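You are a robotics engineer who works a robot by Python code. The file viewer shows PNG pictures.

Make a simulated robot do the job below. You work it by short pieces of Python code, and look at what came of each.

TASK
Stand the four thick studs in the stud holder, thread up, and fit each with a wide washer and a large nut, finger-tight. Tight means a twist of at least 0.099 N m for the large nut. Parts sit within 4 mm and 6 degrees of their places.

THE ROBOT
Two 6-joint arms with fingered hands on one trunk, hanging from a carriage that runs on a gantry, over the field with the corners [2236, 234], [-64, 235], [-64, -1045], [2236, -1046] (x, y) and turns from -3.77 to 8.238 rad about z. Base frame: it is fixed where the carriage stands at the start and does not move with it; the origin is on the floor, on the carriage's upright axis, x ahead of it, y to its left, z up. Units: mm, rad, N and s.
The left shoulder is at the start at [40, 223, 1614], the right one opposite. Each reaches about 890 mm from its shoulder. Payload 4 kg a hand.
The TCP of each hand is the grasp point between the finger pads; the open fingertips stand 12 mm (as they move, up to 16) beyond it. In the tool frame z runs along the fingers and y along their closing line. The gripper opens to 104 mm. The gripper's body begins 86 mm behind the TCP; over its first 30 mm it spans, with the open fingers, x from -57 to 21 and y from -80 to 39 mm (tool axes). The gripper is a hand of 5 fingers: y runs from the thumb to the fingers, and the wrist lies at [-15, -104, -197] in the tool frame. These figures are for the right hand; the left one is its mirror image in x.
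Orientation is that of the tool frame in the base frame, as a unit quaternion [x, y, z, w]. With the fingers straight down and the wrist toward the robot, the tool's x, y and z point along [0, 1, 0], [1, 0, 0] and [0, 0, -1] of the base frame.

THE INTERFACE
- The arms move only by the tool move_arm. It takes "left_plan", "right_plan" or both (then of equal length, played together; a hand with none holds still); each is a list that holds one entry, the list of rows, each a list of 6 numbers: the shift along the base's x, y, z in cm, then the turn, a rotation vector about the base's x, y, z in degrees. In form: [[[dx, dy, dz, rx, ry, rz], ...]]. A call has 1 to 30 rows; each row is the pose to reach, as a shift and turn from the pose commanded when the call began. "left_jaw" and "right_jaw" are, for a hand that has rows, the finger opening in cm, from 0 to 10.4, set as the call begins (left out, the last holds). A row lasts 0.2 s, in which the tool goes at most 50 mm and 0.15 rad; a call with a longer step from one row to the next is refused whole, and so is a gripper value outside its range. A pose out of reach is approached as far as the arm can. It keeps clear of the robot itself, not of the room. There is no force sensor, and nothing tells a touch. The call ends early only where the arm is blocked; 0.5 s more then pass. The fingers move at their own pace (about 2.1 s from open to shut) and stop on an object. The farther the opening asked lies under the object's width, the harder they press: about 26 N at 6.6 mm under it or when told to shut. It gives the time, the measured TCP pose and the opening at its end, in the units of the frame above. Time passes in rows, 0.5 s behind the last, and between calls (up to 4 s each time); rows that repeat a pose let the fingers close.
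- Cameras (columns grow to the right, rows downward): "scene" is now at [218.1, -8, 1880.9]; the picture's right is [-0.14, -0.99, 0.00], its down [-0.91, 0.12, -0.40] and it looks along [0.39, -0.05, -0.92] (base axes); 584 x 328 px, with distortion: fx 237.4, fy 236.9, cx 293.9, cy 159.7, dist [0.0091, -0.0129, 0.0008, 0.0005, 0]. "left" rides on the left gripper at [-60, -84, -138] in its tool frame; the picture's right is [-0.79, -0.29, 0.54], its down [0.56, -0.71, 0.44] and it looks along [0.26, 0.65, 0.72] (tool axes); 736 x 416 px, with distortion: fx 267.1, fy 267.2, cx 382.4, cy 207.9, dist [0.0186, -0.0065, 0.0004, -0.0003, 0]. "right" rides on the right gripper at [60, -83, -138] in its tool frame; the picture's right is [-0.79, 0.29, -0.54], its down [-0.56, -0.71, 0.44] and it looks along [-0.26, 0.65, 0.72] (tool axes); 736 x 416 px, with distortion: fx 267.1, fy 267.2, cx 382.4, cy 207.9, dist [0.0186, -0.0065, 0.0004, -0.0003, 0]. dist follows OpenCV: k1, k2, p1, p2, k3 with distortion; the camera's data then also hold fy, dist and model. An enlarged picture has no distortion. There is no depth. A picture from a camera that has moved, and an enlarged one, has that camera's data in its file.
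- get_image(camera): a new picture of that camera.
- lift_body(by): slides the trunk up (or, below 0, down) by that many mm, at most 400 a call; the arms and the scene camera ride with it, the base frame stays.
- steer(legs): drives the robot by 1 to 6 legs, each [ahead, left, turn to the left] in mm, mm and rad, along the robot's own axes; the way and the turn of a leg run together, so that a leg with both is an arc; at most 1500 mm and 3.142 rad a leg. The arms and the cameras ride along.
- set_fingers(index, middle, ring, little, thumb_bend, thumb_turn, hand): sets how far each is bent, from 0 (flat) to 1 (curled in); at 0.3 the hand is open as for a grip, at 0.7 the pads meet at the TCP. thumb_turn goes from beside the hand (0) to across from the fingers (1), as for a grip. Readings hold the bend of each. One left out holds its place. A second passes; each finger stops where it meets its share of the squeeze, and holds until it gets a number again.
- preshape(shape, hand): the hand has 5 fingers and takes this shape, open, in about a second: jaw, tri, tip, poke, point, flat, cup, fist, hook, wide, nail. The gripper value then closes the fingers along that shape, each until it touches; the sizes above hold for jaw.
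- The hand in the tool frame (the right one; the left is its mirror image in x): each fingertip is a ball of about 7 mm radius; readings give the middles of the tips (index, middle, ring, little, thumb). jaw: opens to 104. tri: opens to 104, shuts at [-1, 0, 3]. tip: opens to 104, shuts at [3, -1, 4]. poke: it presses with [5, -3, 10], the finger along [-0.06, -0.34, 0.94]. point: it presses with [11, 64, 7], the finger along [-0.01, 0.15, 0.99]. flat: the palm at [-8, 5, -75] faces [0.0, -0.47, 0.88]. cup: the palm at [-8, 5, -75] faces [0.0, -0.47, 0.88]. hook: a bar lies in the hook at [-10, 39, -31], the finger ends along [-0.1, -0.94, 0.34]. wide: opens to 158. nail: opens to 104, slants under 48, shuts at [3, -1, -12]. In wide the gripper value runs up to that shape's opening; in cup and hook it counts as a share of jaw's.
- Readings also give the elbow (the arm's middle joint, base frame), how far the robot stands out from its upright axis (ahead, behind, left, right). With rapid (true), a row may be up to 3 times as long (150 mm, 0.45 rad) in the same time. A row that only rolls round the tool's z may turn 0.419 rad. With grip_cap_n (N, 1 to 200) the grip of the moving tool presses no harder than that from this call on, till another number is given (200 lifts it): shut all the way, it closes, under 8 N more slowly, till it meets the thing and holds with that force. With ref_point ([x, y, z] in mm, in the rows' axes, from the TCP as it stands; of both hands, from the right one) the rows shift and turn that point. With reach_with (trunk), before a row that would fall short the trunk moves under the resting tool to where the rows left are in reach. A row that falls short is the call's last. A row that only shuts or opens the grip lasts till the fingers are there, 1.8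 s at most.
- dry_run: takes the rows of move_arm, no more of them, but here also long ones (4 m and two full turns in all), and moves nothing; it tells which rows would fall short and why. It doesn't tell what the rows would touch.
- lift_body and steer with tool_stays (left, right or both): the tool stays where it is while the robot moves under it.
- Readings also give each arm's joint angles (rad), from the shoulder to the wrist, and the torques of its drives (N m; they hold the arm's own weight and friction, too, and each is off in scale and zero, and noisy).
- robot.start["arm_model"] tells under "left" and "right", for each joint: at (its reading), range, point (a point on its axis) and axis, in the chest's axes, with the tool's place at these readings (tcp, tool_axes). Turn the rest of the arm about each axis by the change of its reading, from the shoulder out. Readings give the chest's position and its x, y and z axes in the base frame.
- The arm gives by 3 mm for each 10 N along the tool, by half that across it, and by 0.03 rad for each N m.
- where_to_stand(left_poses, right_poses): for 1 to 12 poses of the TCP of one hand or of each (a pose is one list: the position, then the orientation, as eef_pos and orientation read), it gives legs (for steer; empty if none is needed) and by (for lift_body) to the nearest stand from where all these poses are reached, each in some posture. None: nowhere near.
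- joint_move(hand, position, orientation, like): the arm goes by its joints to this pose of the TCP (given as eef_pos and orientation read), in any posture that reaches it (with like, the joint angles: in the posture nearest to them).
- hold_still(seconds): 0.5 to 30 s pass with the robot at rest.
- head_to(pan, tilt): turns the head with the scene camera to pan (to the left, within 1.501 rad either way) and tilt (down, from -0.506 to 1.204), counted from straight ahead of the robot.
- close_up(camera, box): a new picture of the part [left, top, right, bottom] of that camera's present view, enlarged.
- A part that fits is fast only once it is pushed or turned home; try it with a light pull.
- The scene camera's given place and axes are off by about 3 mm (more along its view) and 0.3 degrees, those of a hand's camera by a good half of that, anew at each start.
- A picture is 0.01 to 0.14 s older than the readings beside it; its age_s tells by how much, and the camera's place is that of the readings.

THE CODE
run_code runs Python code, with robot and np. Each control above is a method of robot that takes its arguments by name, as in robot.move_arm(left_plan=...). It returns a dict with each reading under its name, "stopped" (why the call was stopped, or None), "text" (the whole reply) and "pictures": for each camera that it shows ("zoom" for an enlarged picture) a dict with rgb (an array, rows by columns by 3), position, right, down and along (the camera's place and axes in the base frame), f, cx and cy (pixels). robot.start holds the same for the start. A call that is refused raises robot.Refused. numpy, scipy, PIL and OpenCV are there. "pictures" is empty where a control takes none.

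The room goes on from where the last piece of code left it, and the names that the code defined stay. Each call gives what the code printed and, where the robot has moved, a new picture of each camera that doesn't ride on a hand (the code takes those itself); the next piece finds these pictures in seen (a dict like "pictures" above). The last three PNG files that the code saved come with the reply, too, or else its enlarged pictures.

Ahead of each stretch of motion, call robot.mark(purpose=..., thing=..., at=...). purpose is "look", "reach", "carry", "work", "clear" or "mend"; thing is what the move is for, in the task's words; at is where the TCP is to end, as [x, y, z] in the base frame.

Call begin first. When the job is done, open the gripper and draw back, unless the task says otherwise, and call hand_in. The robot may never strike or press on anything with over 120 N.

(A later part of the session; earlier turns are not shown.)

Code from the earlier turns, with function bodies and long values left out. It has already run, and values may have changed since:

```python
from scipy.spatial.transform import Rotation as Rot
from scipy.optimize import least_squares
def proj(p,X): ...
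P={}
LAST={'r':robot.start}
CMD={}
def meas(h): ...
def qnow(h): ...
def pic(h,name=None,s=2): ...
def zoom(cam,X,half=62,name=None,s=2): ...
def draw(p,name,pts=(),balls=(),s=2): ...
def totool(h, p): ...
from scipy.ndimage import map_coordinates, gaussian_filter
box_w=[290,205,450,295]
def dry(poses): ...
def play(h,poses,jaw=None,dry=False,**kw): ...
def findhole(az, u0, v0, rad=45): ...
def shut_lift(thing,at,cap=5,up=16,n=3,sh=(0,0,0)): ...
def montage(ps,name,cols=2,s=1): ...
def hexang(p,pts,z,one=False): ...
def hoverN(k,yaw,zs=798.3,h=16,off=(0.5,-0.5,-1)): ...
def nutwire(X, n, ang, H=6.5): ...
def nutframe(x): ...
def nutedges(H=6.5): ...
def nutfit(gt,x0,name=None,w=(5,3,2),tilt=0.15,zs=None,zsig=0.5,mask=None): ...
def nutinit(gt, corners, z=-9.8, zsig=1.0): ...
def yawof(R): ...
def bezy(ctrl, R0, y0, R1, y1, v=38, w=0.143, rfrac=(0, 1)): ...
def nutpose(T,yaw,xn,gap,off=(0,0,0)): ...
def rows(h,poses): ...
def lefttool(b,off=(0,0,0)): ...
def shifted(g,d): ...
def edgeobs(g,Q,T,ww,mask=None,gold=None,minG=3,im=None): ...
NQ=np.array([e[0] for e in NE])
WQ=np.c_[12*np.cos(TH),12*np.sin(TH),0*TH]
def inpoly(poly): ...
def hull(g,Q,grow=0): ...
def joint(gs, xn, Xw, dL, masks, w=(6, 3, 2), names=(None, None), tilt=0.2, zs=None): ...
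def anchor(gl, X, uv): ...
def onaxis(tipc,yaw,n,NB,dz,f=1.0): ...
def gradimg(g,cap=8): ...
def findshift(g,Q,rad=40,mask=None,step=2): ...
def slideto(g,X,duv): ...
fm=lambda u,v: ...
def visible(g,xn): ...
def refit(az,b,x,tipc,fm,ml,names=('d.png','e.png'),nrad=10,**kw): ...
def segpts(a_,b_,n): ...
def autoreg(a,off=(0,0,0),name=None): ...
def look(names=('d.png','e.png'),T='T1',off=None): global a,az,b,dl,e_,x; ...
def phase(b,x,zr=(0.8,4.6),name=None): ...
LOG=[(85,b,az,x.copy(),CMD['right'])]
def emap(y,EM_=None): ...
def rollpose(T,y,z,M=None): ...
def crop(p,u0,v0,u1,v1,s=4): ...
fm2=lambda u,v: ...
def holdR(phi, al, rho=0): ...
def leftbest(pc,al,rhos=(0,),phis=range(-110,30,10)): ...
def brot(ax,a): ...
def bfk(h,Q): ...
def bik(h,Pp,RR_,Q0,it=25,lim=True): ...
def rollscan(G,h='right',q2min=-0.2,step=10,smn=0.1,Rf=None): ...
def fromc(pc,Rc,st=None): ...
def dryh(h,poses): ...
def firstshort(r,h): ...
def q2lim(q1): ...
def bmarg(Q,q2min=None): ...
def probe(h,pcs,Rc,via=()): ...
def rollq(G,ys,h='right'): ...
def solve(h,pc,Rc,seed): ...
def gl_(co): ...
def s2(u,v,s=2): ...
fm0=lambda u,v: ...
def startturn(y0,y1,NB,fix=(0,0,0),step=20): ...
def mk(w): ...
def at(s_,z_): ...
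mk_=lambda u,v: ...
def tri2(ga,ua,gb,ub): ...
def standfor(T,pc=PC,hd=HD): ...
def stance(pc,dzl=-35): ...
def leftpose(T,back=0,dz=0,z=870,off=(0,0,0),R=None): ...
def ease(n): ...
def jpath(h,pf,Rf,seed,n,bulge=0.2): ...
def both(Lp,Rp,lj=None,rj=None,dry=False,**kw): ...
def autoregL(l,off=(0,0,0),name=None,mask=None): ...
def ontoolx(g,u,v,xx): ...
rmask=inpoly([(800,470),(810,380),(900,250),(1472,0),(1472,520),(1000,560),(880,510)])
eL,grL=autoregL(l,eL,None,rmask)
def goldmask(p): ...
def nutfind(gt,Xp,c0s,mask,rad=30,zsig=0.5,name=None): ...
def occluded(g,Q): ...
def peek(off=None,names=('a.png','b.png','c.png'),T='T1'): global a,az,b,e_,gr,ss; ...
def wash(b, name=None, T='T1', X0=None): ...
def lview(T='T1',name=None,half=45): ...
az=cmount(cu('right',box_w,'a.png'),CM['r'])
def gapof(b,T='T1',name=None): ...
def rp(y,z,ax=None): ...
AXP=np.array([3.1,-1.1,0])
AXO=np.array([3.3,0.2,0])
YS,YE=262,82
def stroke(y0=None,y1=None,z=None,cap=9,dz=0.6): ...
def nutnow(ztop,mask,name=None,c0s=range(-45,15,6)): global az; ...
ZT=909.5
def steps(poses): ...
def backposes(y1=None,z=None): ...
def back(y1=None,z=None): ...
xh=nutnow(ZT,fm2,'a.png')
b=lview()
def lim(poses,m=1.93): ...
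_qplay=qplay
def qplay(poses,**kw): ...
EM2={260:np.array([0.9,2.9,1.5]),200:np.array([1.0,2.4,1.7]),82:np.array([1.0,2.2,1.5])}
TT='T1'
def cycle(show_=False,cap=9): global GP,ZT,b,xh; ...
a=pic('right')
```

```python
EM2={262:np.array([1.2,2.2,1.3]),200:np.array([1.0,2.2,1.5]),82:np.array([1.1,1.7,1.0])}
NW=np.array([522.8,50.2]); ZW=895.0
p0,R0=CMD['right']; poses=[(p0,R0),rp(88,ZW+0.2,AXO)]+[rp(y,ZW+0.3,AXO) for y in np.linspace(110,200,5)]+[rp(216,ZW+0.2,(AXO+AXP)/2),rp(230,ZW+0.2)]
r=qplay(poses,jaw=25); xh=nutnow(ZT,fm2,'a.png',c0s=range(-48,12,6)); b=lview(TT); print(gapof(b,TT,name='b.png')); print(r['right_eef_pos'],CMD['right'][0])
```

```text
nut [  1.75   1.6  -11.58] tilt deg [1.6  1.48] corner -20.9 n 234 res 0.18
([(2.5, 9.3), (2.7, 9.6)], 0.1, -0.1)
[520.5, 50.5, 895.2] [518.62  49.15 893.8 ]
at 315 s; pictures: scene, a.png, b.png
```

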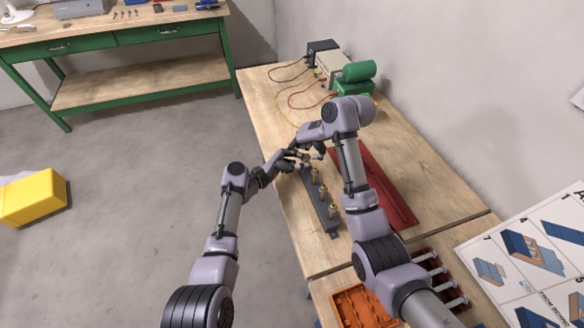

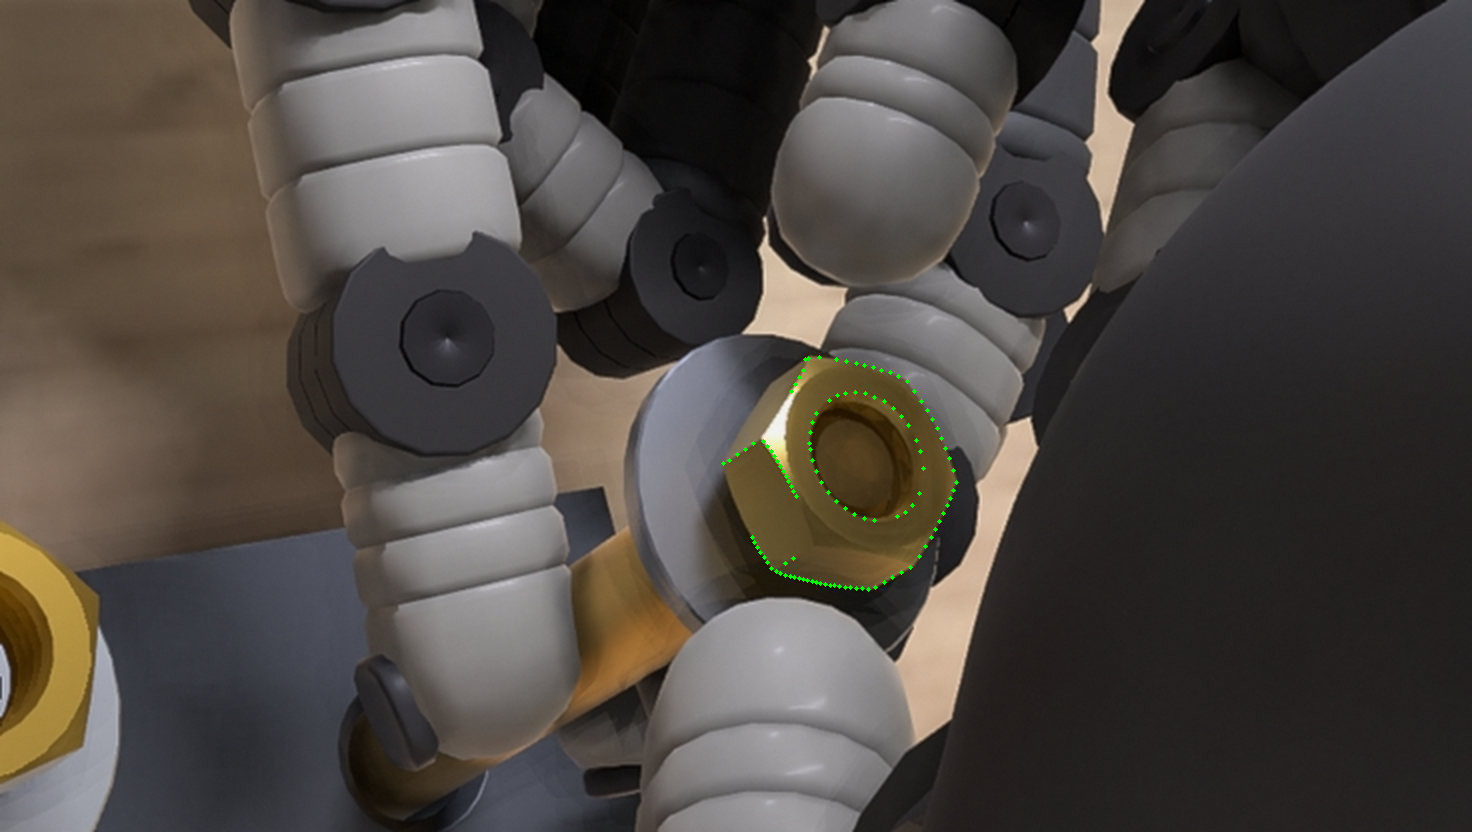

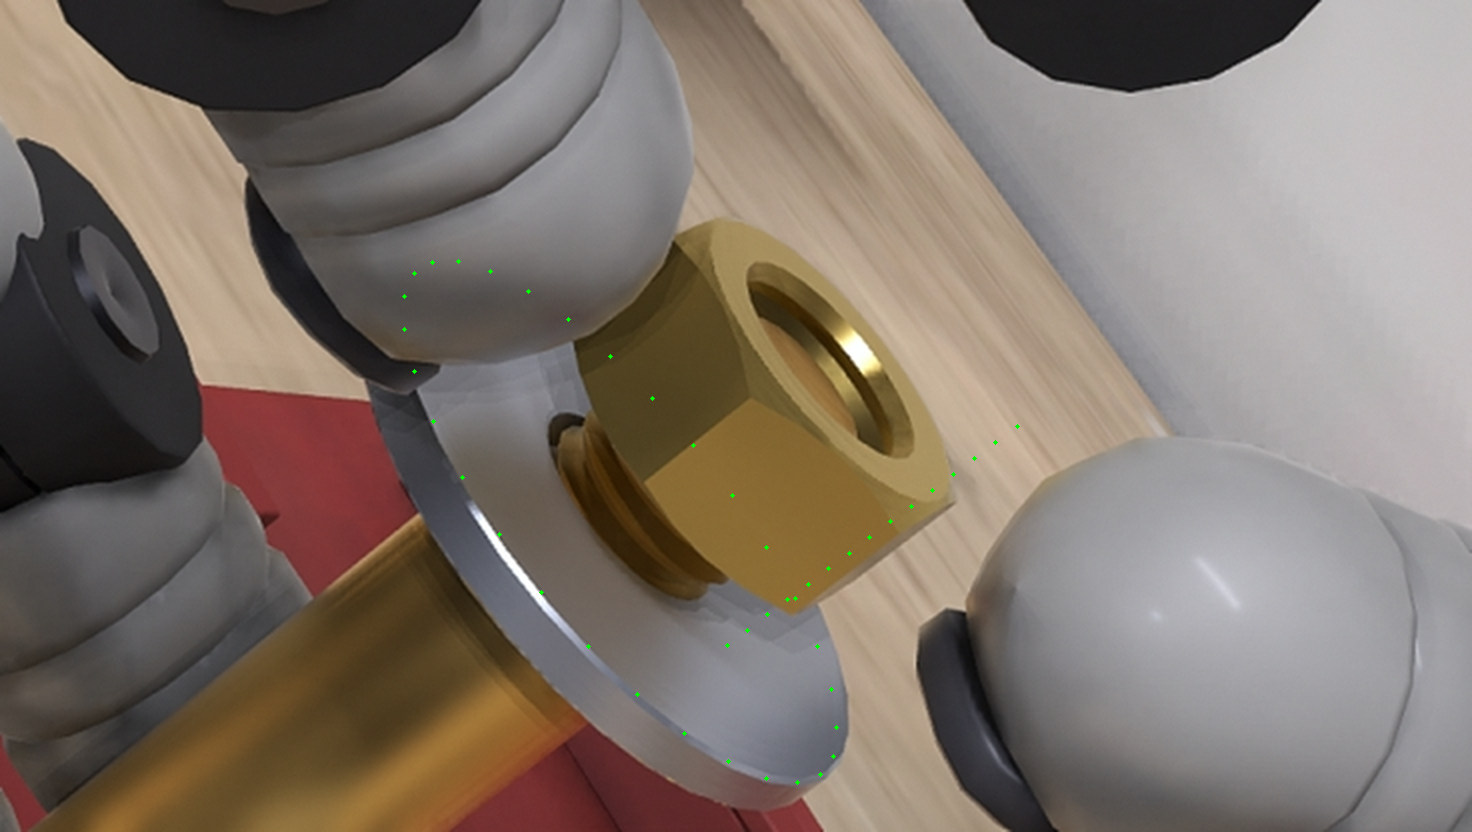

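```python
xh=nutnow(ZT,fm2,'a.png'); b=lview(TT); print(gapof(b,TT,name='b.png'))
ss=zoom('scene',P['T1']+[0,-5,-10],25,'c.png')
```

```text
nut [  1.75   1.6  -11.58] tilt deg [1.59 1.52] corner -20.9 n 234 res 0.2
([(2.5, 9.3), (2.7, 9.6)], 0.1, -0.1)
at 315 s; pictures: a.png, b.png, c.png
```

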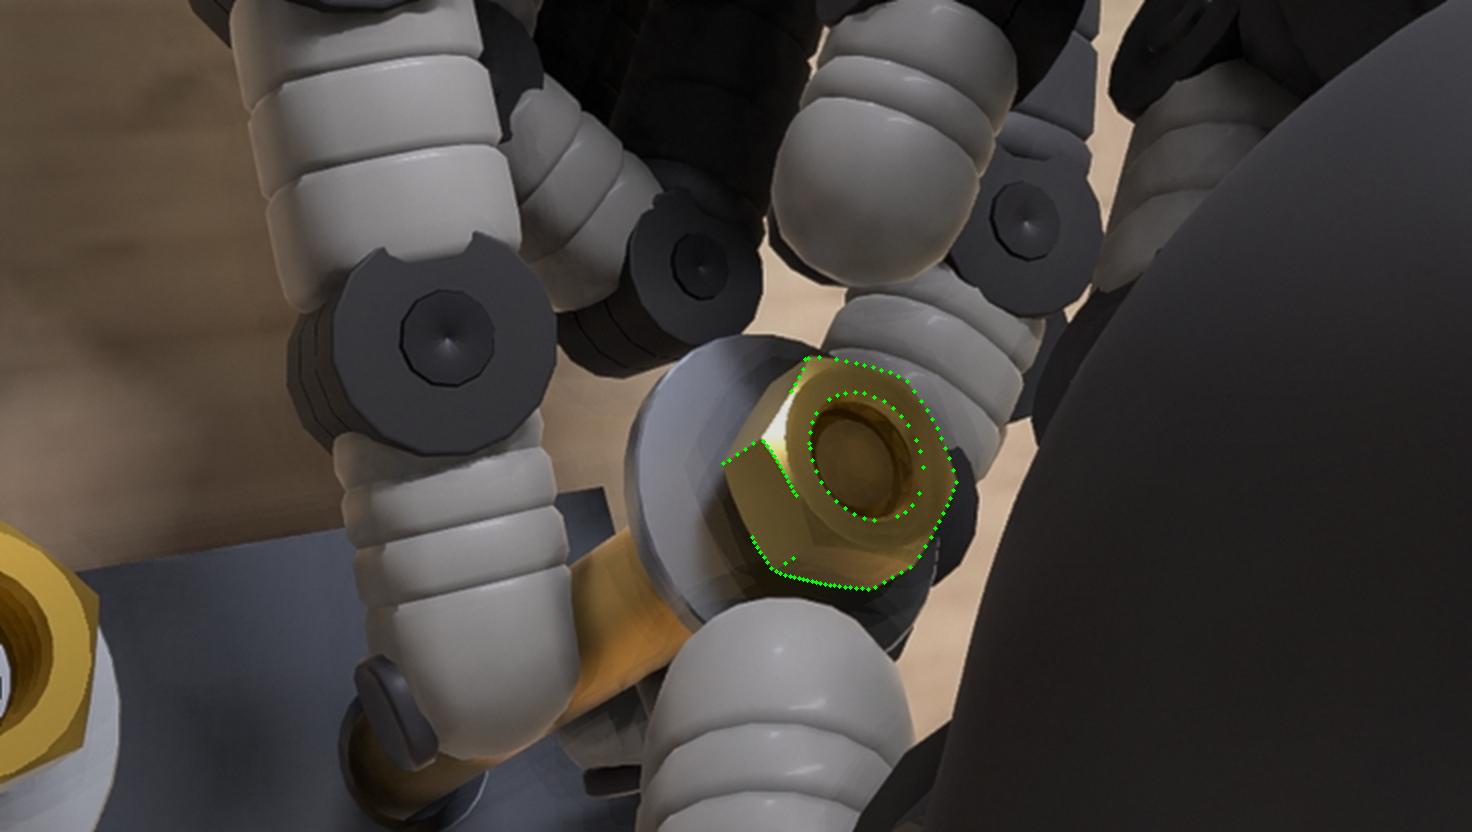

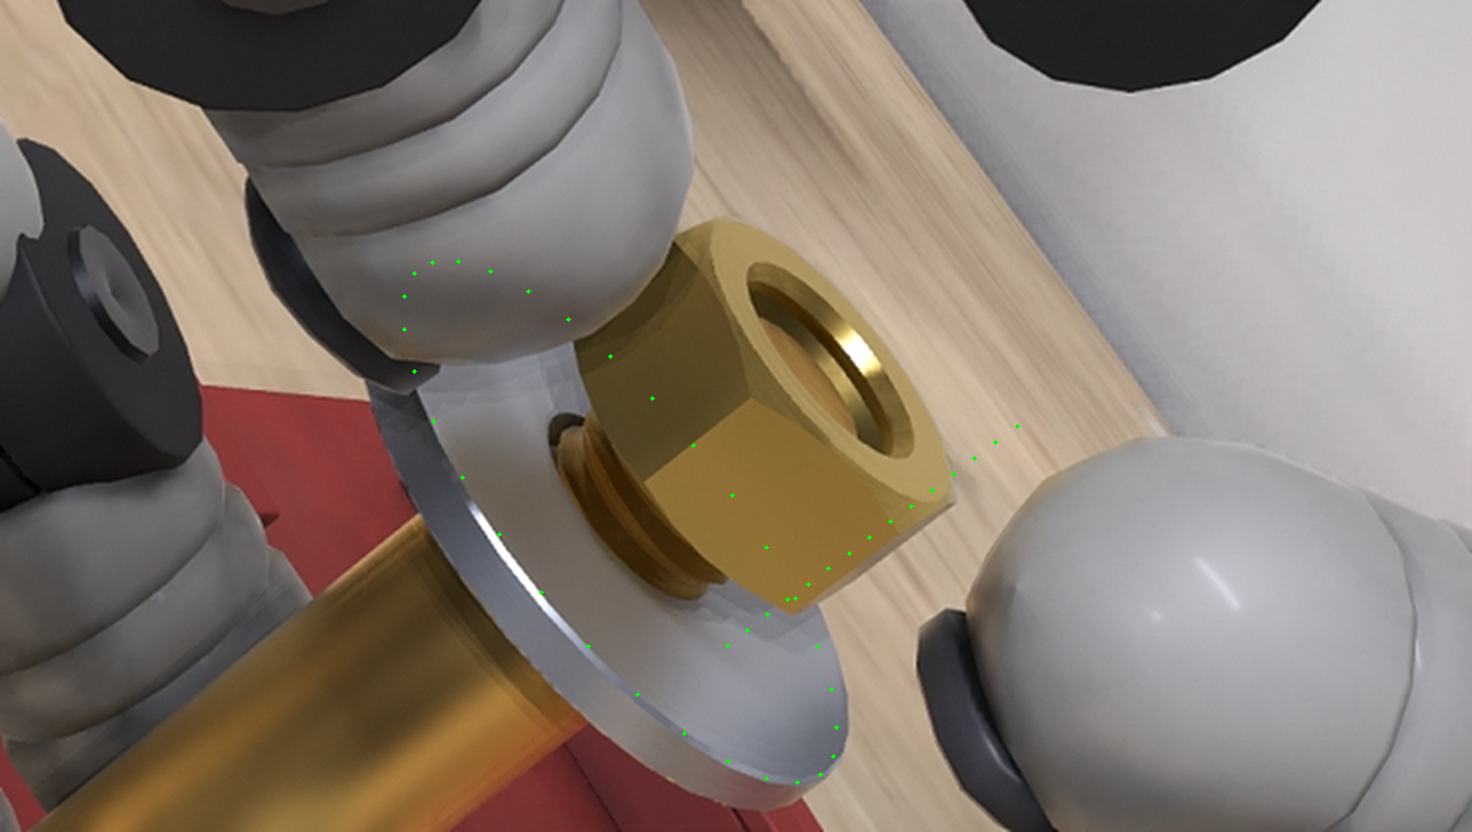

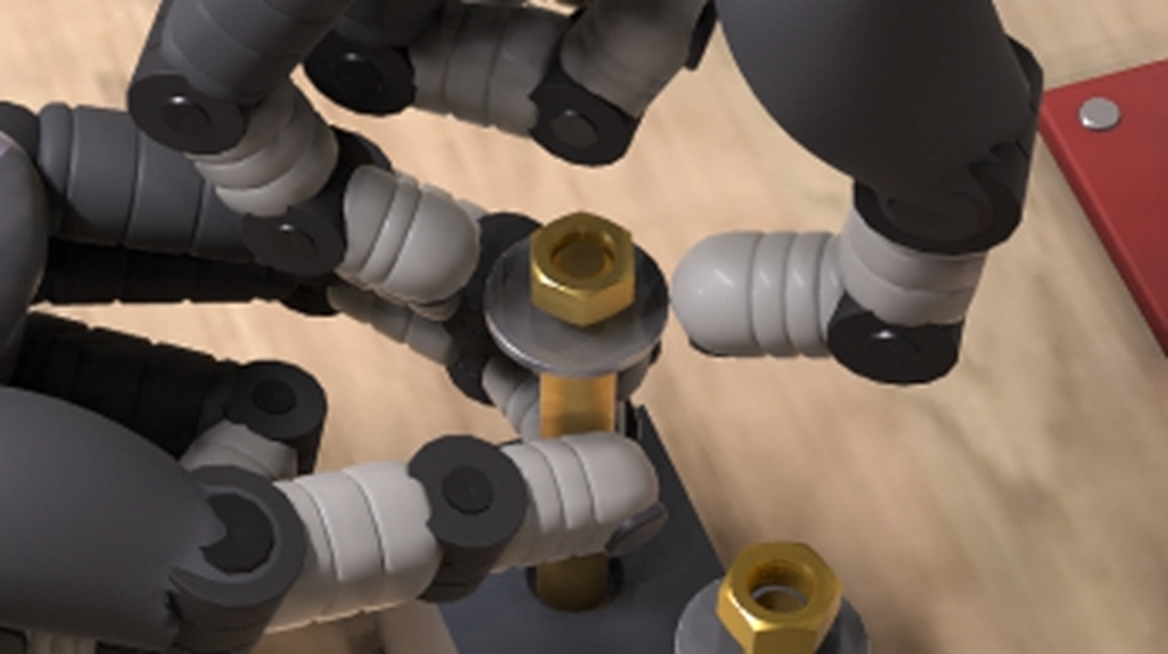

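```python
def nutworld(x):
    p,R=CMD['right']; y=yawof(R)%360; return (p+emap(y,EM2)+R@x[:3])[:2]
print(nutworld(xh))
NW=NW+0.8*(nutworld(xh)-NW); print(NW)
robot.mark(purpose='work',thing='large nut, run down the thick stud',at=[522,52,895])
r=stroke(y0=230,y1=78,cap=12,dz=0.5); ZT-=0.53; print(r['t'],r['right_gripper_width'])
xg=nutnow(ZT,fm,'a.png',c0s=range(-46,0,6)); print(nutworld(xg)); b=lview(TT); print(gapof(b,TT,name='b.png'))
```

```text
[520.03  49.  ]
[520.58  49.24]
317.1 7.5
nut [  1.16   1.09 -11.4 ] tilt deg [-1.1  -1.56] corner -29.4 n 102 res 0.15
[522.94  50.98]
([(2.2, 10.6), (2.4, 10.2)], 0.5, -0.3)
at 317 s; pictures: scene, a.png, b.png
```

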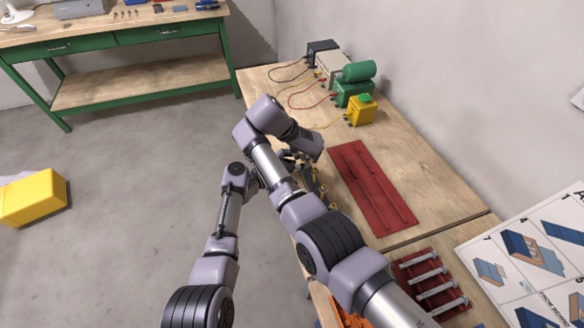

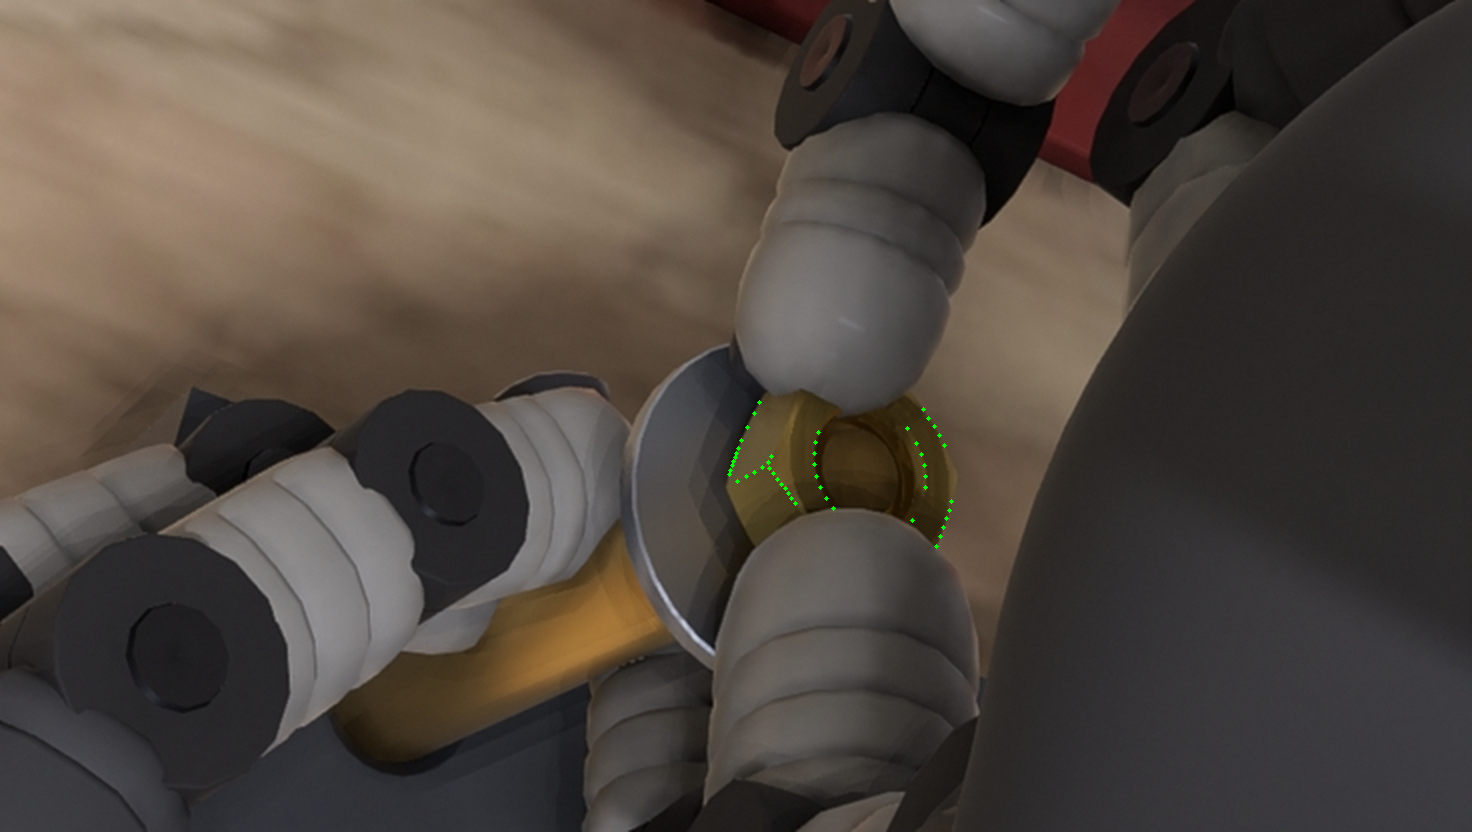

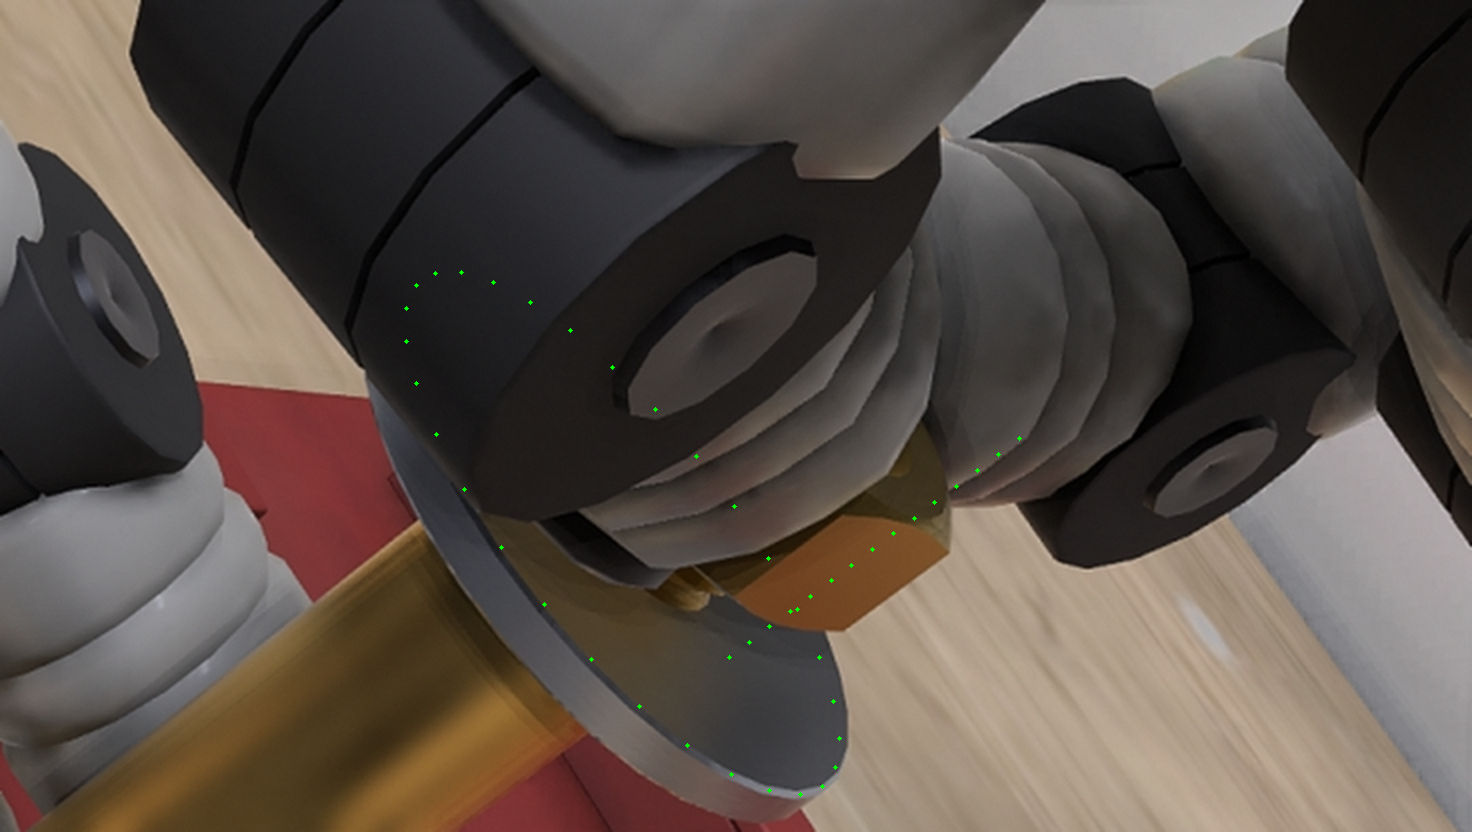

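```python
LOG=[]
def logit(tag,x):
    p,R=CMD['right']; y=yawof(R)%360; pr=np.array(LAST['right_eef_pos']); Rr=Rot.from_quat(LAST['right_orientation']).as_matrix()
    row=dict(tag=tag,y=round(y),cmd=p.copy(),rd=pr,x=x.copy(),raw=(p+R@x[:3]),rawr=pr+Rr@x[:3],dy=(yawof(Rr)-y+180)%360-180); LOG.append(row)
    print(f"   {tag} y {y:.0f} rd-cmd {(pr-p).round(1)} dyaw {row['dy']:.1f} raw {row['raw'].round(1)} rawr {row['rawr'].round(1)}")
print([k for k in LAST if 'right' in k])
logit('shut',xg)
NW=np.array([522.6,50.6])
r=back(y1=262); xh=nutnow(ZT,fm2,'a.png'); logit('open',xh); b=lview(TT); print(gapof(b,TT,name='b.png'))
```

```text
[]
Traceback (most recent call last):
  File "code270", line 7, in <module>
    logit('shut',xg)
    ~~~~~^^^^^^^^^^^
  File "code270", line 3, in logit
    p,R=CMD['right']; y=yawof(R)%360; pr=np.array(LAST['right_eef_pos']); Rr=Rot.from_quat(LAST['right_orientation']).as_matrix()
                                                  ~~~~^^^^^^^^^^^^^^^^^
KeyError: 'right_eef_pos'
at 317 s; pictures: none, as the robot has not moved
```

```python
NL=[]
def logit(tag,x):
    p,R=CMD['right']; y=yawof(R)%360; pr,Rr=meas('right')
    row=dict(tag=tag,y=round(y),cmd=p.copy(),rd=pr,x=x.copy(),raw=(p+R@x[:3]),rawr=pr+Rr@x[:3],dy=(yawof(Rr)-y+180)%360-180,q=qnow('right')); NL.append(row)
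    print(f"   {tag} y {y:.0f} rd-cmd {(pr-p).round(1)} dyaw {row['dy']:.1f} raw {row['raw'].round(1)} rawr {row['rawr'].round(1)} q {row['q']}")
logit('shut',xg)
NW=np.array([522.6,50.6])
r=back(y1=262); xh=nutnow(ZT,fm2,'a.png'); logit('open',xh); b=lview(TT); print(gapof(b,TT,name='b.png'))
```

```text
shut y 78 rd-cmd [2.8 2.3 1.7] dyaw -0.4 raw [521.8  49.3 904.9] rawr [524.6  51.6 906.6] q [ 1.12 -0.31  0.52 -0.75 -1.9   1.87]
nut [  1.86   0.9  -11.69] tilt deg [0.53 1.8 ] corner -25.5 n 224 res 0.2
   open y 262 rd-cmd [1.5 0.9 2.6] dyaw 0.1 raw [519.9  46.6 905.6] rawr [521.4  47.5 908.2] q [ 1.07  0.03  0.9   0.7  -1.86 -1.27]
([(2.2, 9.3), (2.5, 9.4)], -0.8, -0.2)
at 321 s; pictures: scene, a.png, b.png
```

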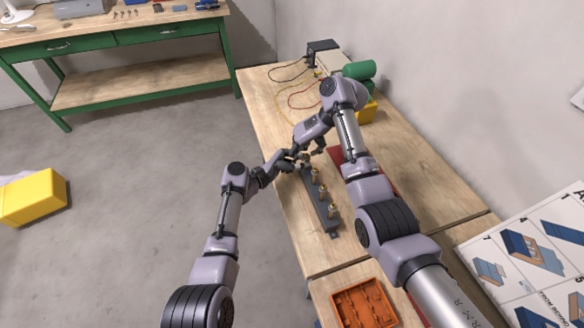

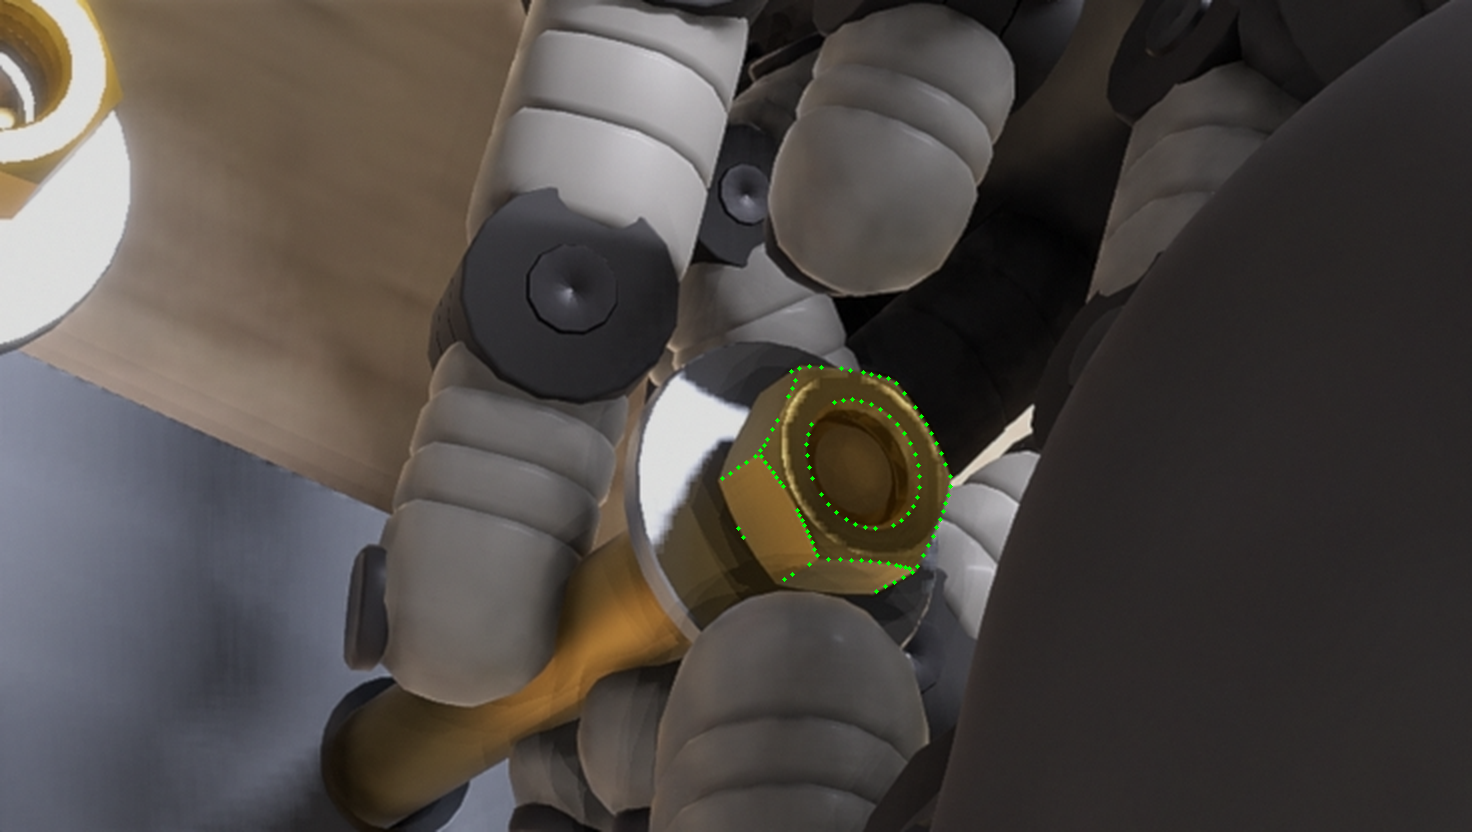

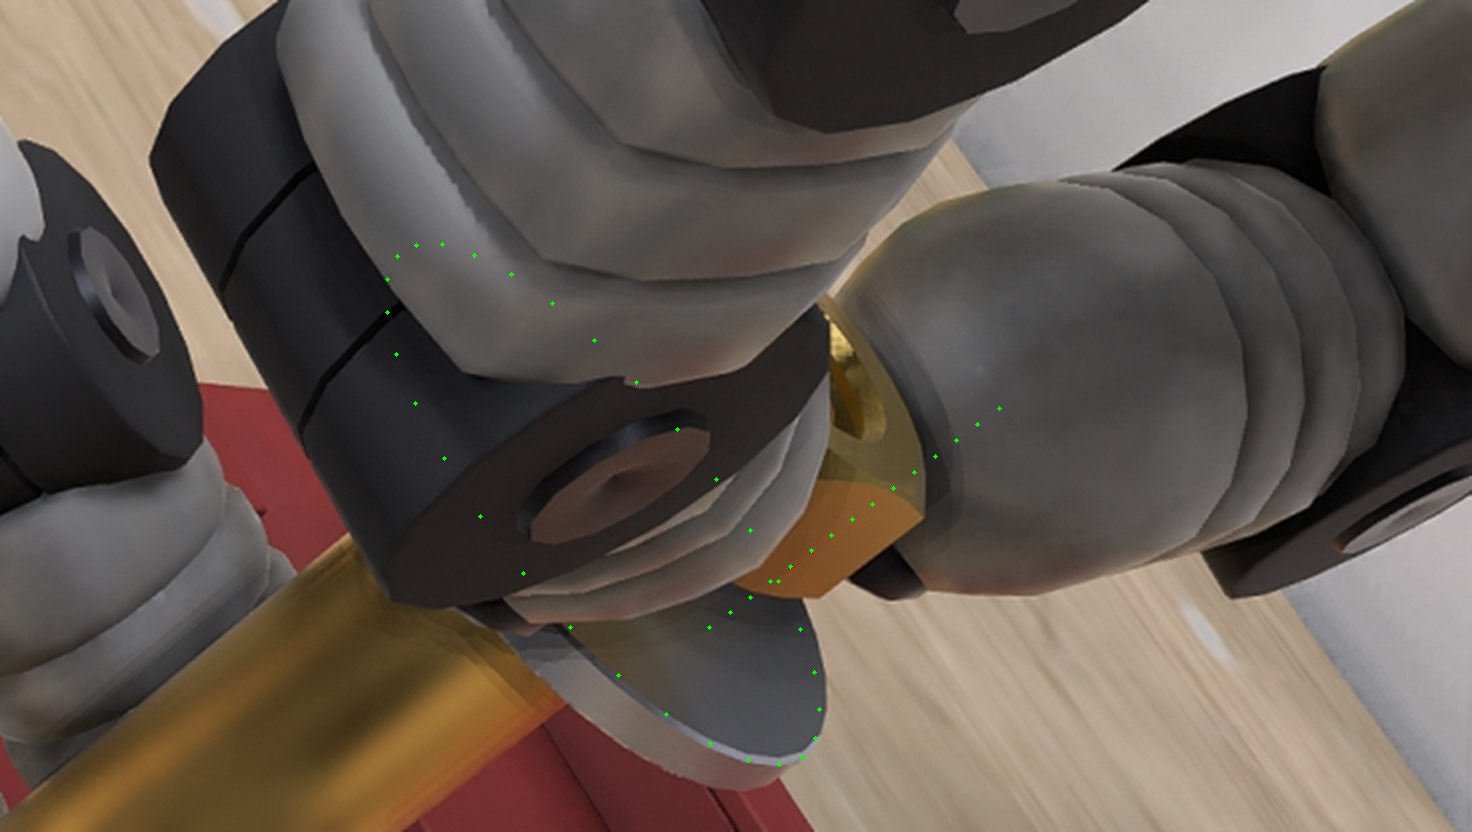

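```python
print(WQ[:2],len(WQ),box_w); print(NQ.min(0),NQ.max(0))
```

```text
[[12.    0.    0.  ]
 [11.97  0.84  0.  ]] 90 [290, 205, 450, 295]
[-7.5  -6.5  -6.35] [7.5 6.5 0. ]
at 321 s; pictures: none, as the robot has not moved
```

```python
ang=np.radians(np.arange(0,360,3)); RING=np.c_[np.cos(ang),np.sin(ang),0*ang]; RT=np.c_[-np.sin(ang),np.cos(ang),0*ang]
def washfit(gt,xn,zw,mask,name=None,zsig=0.7):
    # washer in the tool frame (z down), concentric with the fitted nut; returns centre, gap
    im=gaussian_filter(gt['rgb'].astype(float),(0.6,0.6,0)); G_=gradimg(gt); C=gt['position']; ray=(xn[:3]-C)
    cam=C-xn[:3]; cam[2]=0; cam/=np.linalg.norm(cam); f_=RING@cam
    Q=np.r_[12*RING,12*RING[f_>0.15]+[0,0,2]]; T=np.r_[RT,RT[f_>0.15]]
    from scipy.spatial import ConvexHull; from matplotlib.path import Path
    return Q,T
import cv2
def washfit(gt,xn,zw,mask,name=None,zsig=0.7):
    im=gaussian_filter(gt['rgb'].astype(float),(0.6,0.6,0)); G_=gradimg(gt); C=gt['position']; ray=(xn[:3]-C)
    cam=C-xn[:3]; cam[2]=0; cam/=np.linalg.norm(cam); f_=RING@cam
    Q=np.r_[12*RING,12*RING[f_>0.15]+[0,0,2]]; T=np.r_[RT,RT[f_>0.15]]
    X,u,v,n=nutframe(xn); hull=cv2.convexHull(proj(gt,X+NQ@np.array([u,v,n])).astype(np.float32))
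    def vis(W):
        uv=proj(gt,W+Q); return np.array([cv2.pointPolygonTest(hull,(float(a),float(b)),True)<-5 and not mask(a*2+.5,b*2+.5) for a,b in uv])
    best=None
    for h in np.arange(5.5,15.5,0.1):
        s=(zw-C[2]-h)/ray[2]; W=C+ray*s+[0,0,h]; m=vis(W) if best is None or int(h*10)%10==0 else m; uv=proj(gt,W+Q[m]); sc_=map_coordinates(G_,[uv[:,1],uv[:,0]],order=1).mean()
        if best is None or sc_>best[0]: best=(sc_,h,W)
    W=best[2]; x=np.r_[W,best[1],1.0]
    for ww in(5,3,2):
        m=vis(x[:3]); ok,O,N=edgeobs(gt,x[:3]+Q[m],T[m],ww,None,None,3,im=im); Qm=Q[m][ok]
        def f(x):
            d=proj(gt,x[:3]-[0,0,x[3]])[0]-proj(gt,xn[:3])[0]
            return np.r_[np.sum((proj(gt,x[:3]+Qm)-O[ok])*N[ok],1),np.repeat(d*0.15,3),[(x[2]-zw)/zsig*0.3]*6]
        s=least_squares(f,x,loss='cauchy',f_scale=0.5); x=s.x
    if name: draw(gt,name,pts=np.r_[x[:3]+Qm,visible(gt,xn)[::3]])
    print('   washer',x[:3].round(2),'prior z',round(zw,1),'nut top above washer',round(x[3],2),'n',ok.sum(),'res',np.median(np.abs(s.fun)).round(2))
    return x
gt=totool('right',az); p,R=CMD['right']; zw=p[2]+emap(262,EM2)[2]-896.2
xw=washfit(gt,xh,zw,fm2,'a.png'); xw2=washfit(gt,xh,zw,fm2,None,zsig=10)
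```

```text
washer [ 0.88  2.09 -1.03] prior z -1.0 nut top above washer 8.75 n 78 res 0.25
   washer [-0.13  3.71  1.87] prior z -1.0 nut top above washer 9.3 n 80 res 0.25
at 321 s; pictures: a.png
```

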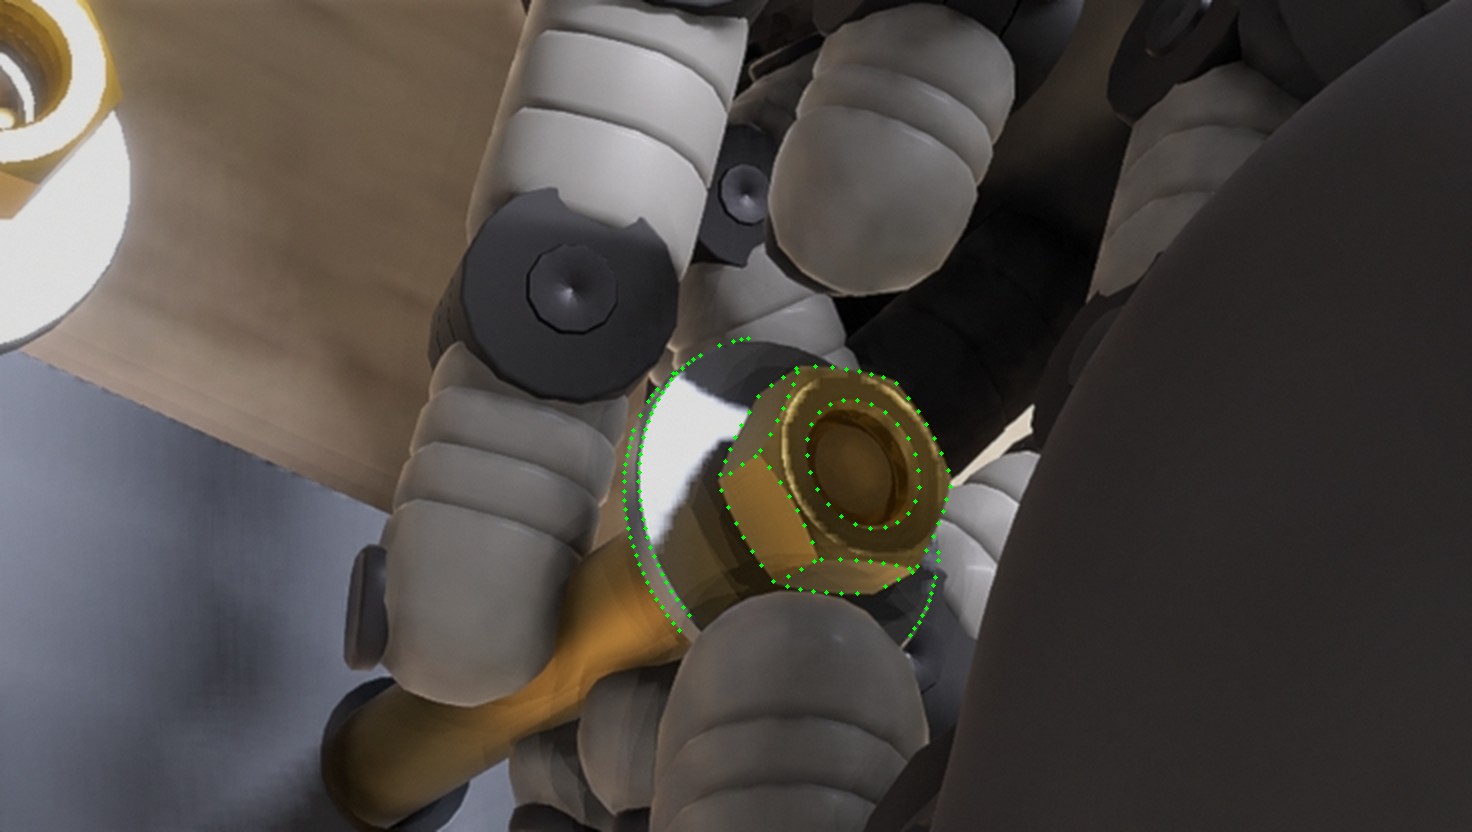

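```python
def stroke2(xn,y1=None,cap=12,dz=0.5,step=23):
    global NW
    y1=y1 or YE; p0,R0=CMD['right']; y0=yawof(R0)%360; n=int(np.ceil((y0-y1)/step)); ax=np.r_[xn[:2],0]; NW=nutworld(ax); z=p0[2]+emap(y0,EM2)[2]
    poses=[(p0,R0)]+[rp(y0+(y1-y0)*k/n,z-dz*k/n,ax) for k in range(1,n+1)]
    return qplay(poses,jaw=0,grip_cap_n=cap)
def lstate():
    p,R=meas('left'); return (p-CMD['left'][0]).round(1),LAST['r']['left_gripper_width']
print(lstate())
r=stroke2(xh,78); ZT-=0.62; print(r['t'],r['right_gripper_width'],lstate())
xg=nutnow(ZT,fm,'a.png',c0s=range(-46,0,6)); logit('shut',xg); b=lview(TT); print(gapof(b,TT,name='b.png'))
```

```text
(array([ 1.1, -0. , -3.6]), 3.9)
323.9 0.0 (array([ 0.8,  2.6, -2.4]), 3.6)
nut [  4.38  -5.97 -10.52] tilt deg [7.88 0.41] corner -15.5 n 21 res 0.16
   shut y 78 rd-cmd [-2.3  2.6  0.9] dyaw -0.1 raw [516.1  40.9 904.2] rawr [513.9  43.4 905.1] q [ 1.14 -0.32  0.49 -0.75 -1.88  1.88]
([(2.4, 8.7), (3.0, 8.7)], 1.7, -0.2)
at 324 s; pictures: scene, a.png, b.png
```

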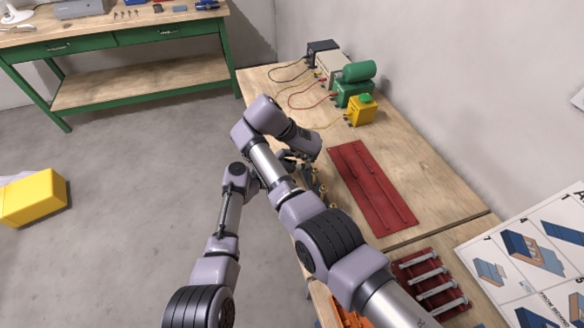

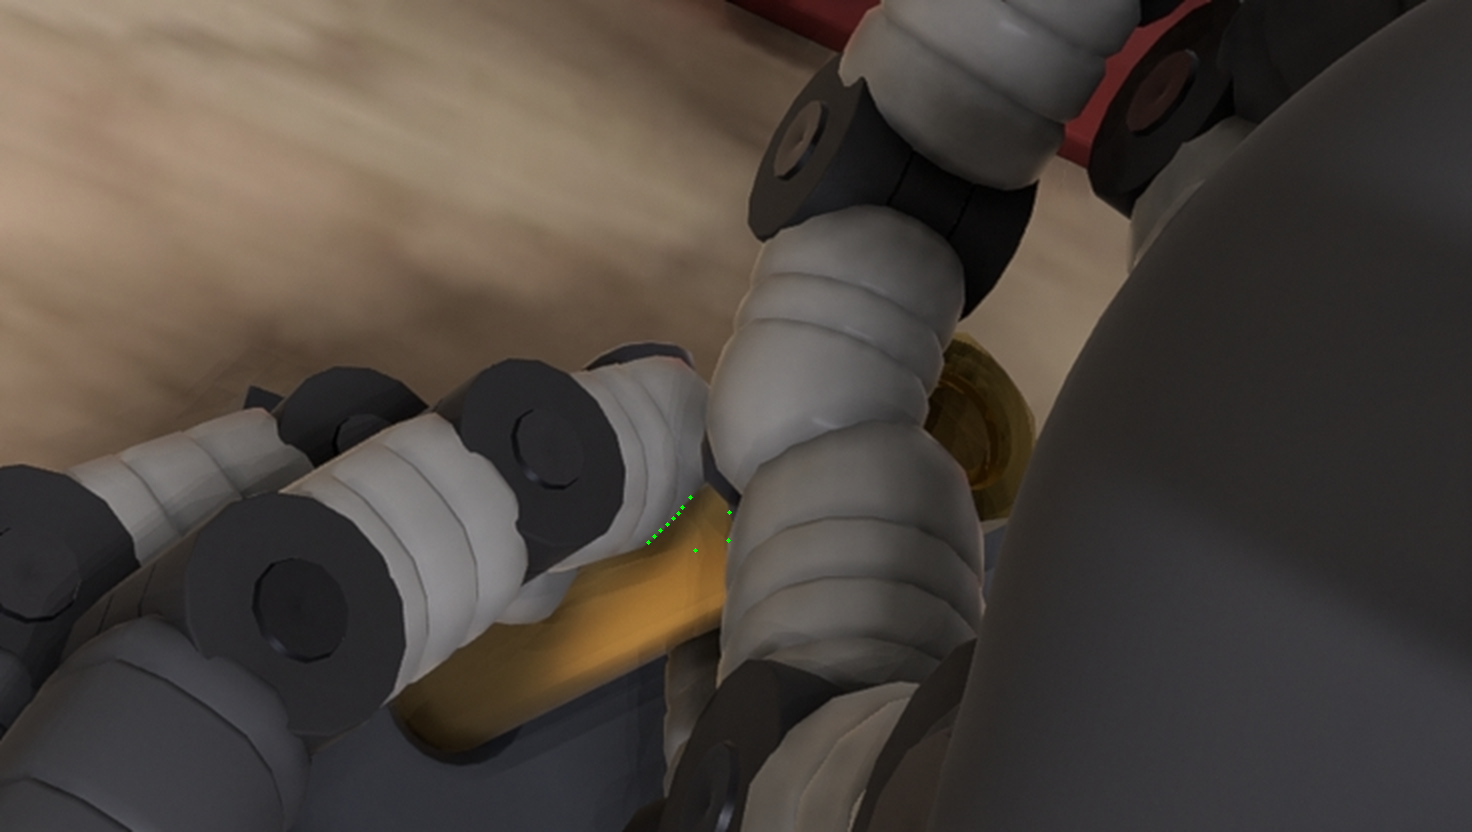

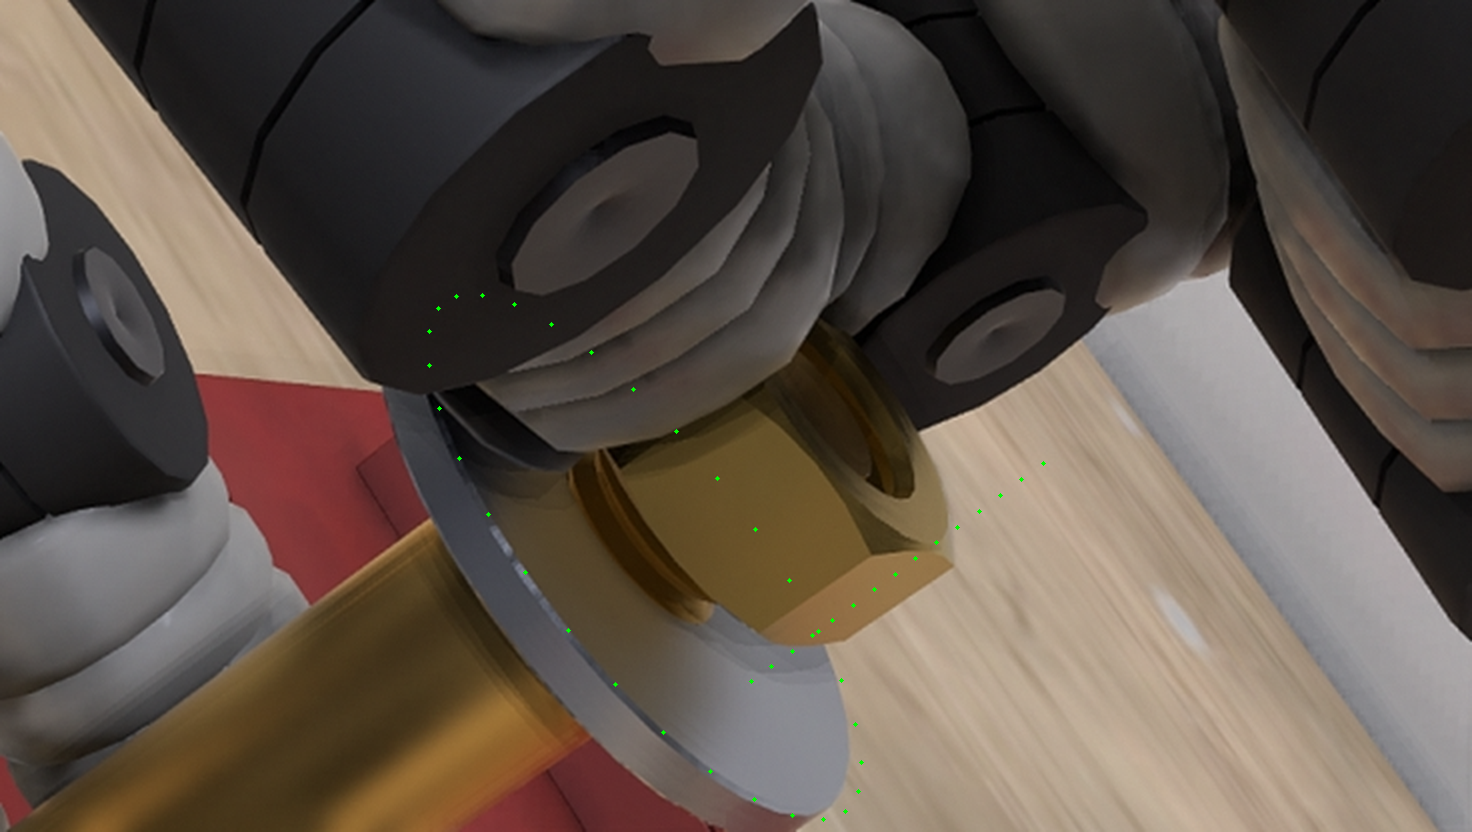

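```python
for L_ in LOG:
    print({k:L_[k] for k in ['t','left_eef_pos','left_orientation','left_joint angles','left_joint torques','chest position','chest axes','robot x, y, heading','left_fingertips','right_eef_pos','right_fingertips','right_bend']})
print(CMD['left'][0])
l=pic('left'); e2,gl=autoregL(l,eL,'a.png',rmask)
ss=zoom('scene',P['T1']+[0,-5,-25],30,'c.png')
```

```text
{'t': 320.6, 'left_eef_pos': [522.1, 51.0, 868.9], 'left_orientation': [-0.449, 0.614, 0.385, 0.523], 'left_joint angles': [0.895, -0.333, 0.0, 0.6, 1.241, -0.894, -0.058], 'left_joint torques': [18.93, -3.78, 0.0, 7.0, 0.77, -0.4, 0.05], 'chest position': [1168.5, -172.9, 1171.9], 'chest axes': [[-0.9984, 0.0571, 0.0005], [-0.0571, -0.9984, -0.0005], [0.0005, -0.0005, 1.0]], 'robot x, y, heading': [1170.8, -173.5, 3.083], 'left_fingertips': [[-5.9, 7.3, 2.6], [10.1, 8.7, 2.6], [27.5, -3.4, -65.7], [42.9, -6.9, -69.4], [0.7, -9.0, 3.8]], 'right_eef_pos': [519.7, 48.6, 896.5], 'right_fingertips': [[8.7, 18.0, -11.5], [-9.7, -3.8, -47.9], [-26.1, -6.9, -54.7], [-41.9, -10.0, -62.5], [-0.8, -18.2, -13.6]], 'right_bend': [0.71, 0.93, 0.95, 0.97, 0.5, 1.0]}
{'t': 323.9, 'left_eef_pos': [521.8, 53.6, 870.1], 'left_orientation': [-0.447, 0.615, 0.383, 0.524], 'left_joint angles': [0.892, -0.337, 0.0, 0.604, 1.237, -0.895, -0.056], 'left_joint torques': [20.03, -0.19, 0.07, 7.13, 0.03, 1.46, 0.08], 'chest position': [1167.2, -172.1, 1171.4], 'chest axes': [[-0.9984, 0.057, 0.001], [-0.057, -0.9984, -0.0005], [0.001, -0.0006, 1.0]], 'robot x, y, heading': [1170.7, -173.5, 3.083], 'left_fingertips': [[-5.6, 6.6, 3.4], [10.6, 7.2, 1.2], [27.5, -3.4, -65.7], [42.9, -6.9, -69.4], [-0.3, -9.6, 2.9]], 'right_eef_pos': [519.3, 48.4, 894.6], 'right_fingertips': [[5.7, 0.2, -11.1], [-10.2, -3.0, -57.8], [-27.6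, -4.5, -65.1], [-43.5, -7.3, -71.1], [0.6, -6.5, -13.4]], 'right_bend': [0.77, 1.0, 1.0, 1.0, 0.57, 1.0]}
[521.02  51.   872.51]
L true-cmd [ 1.63  3.07 -2.87] rot [ 0.06  0.37 -0.02] n 89 res 0.17
at 324 s; pictures: a.png, c.png
```

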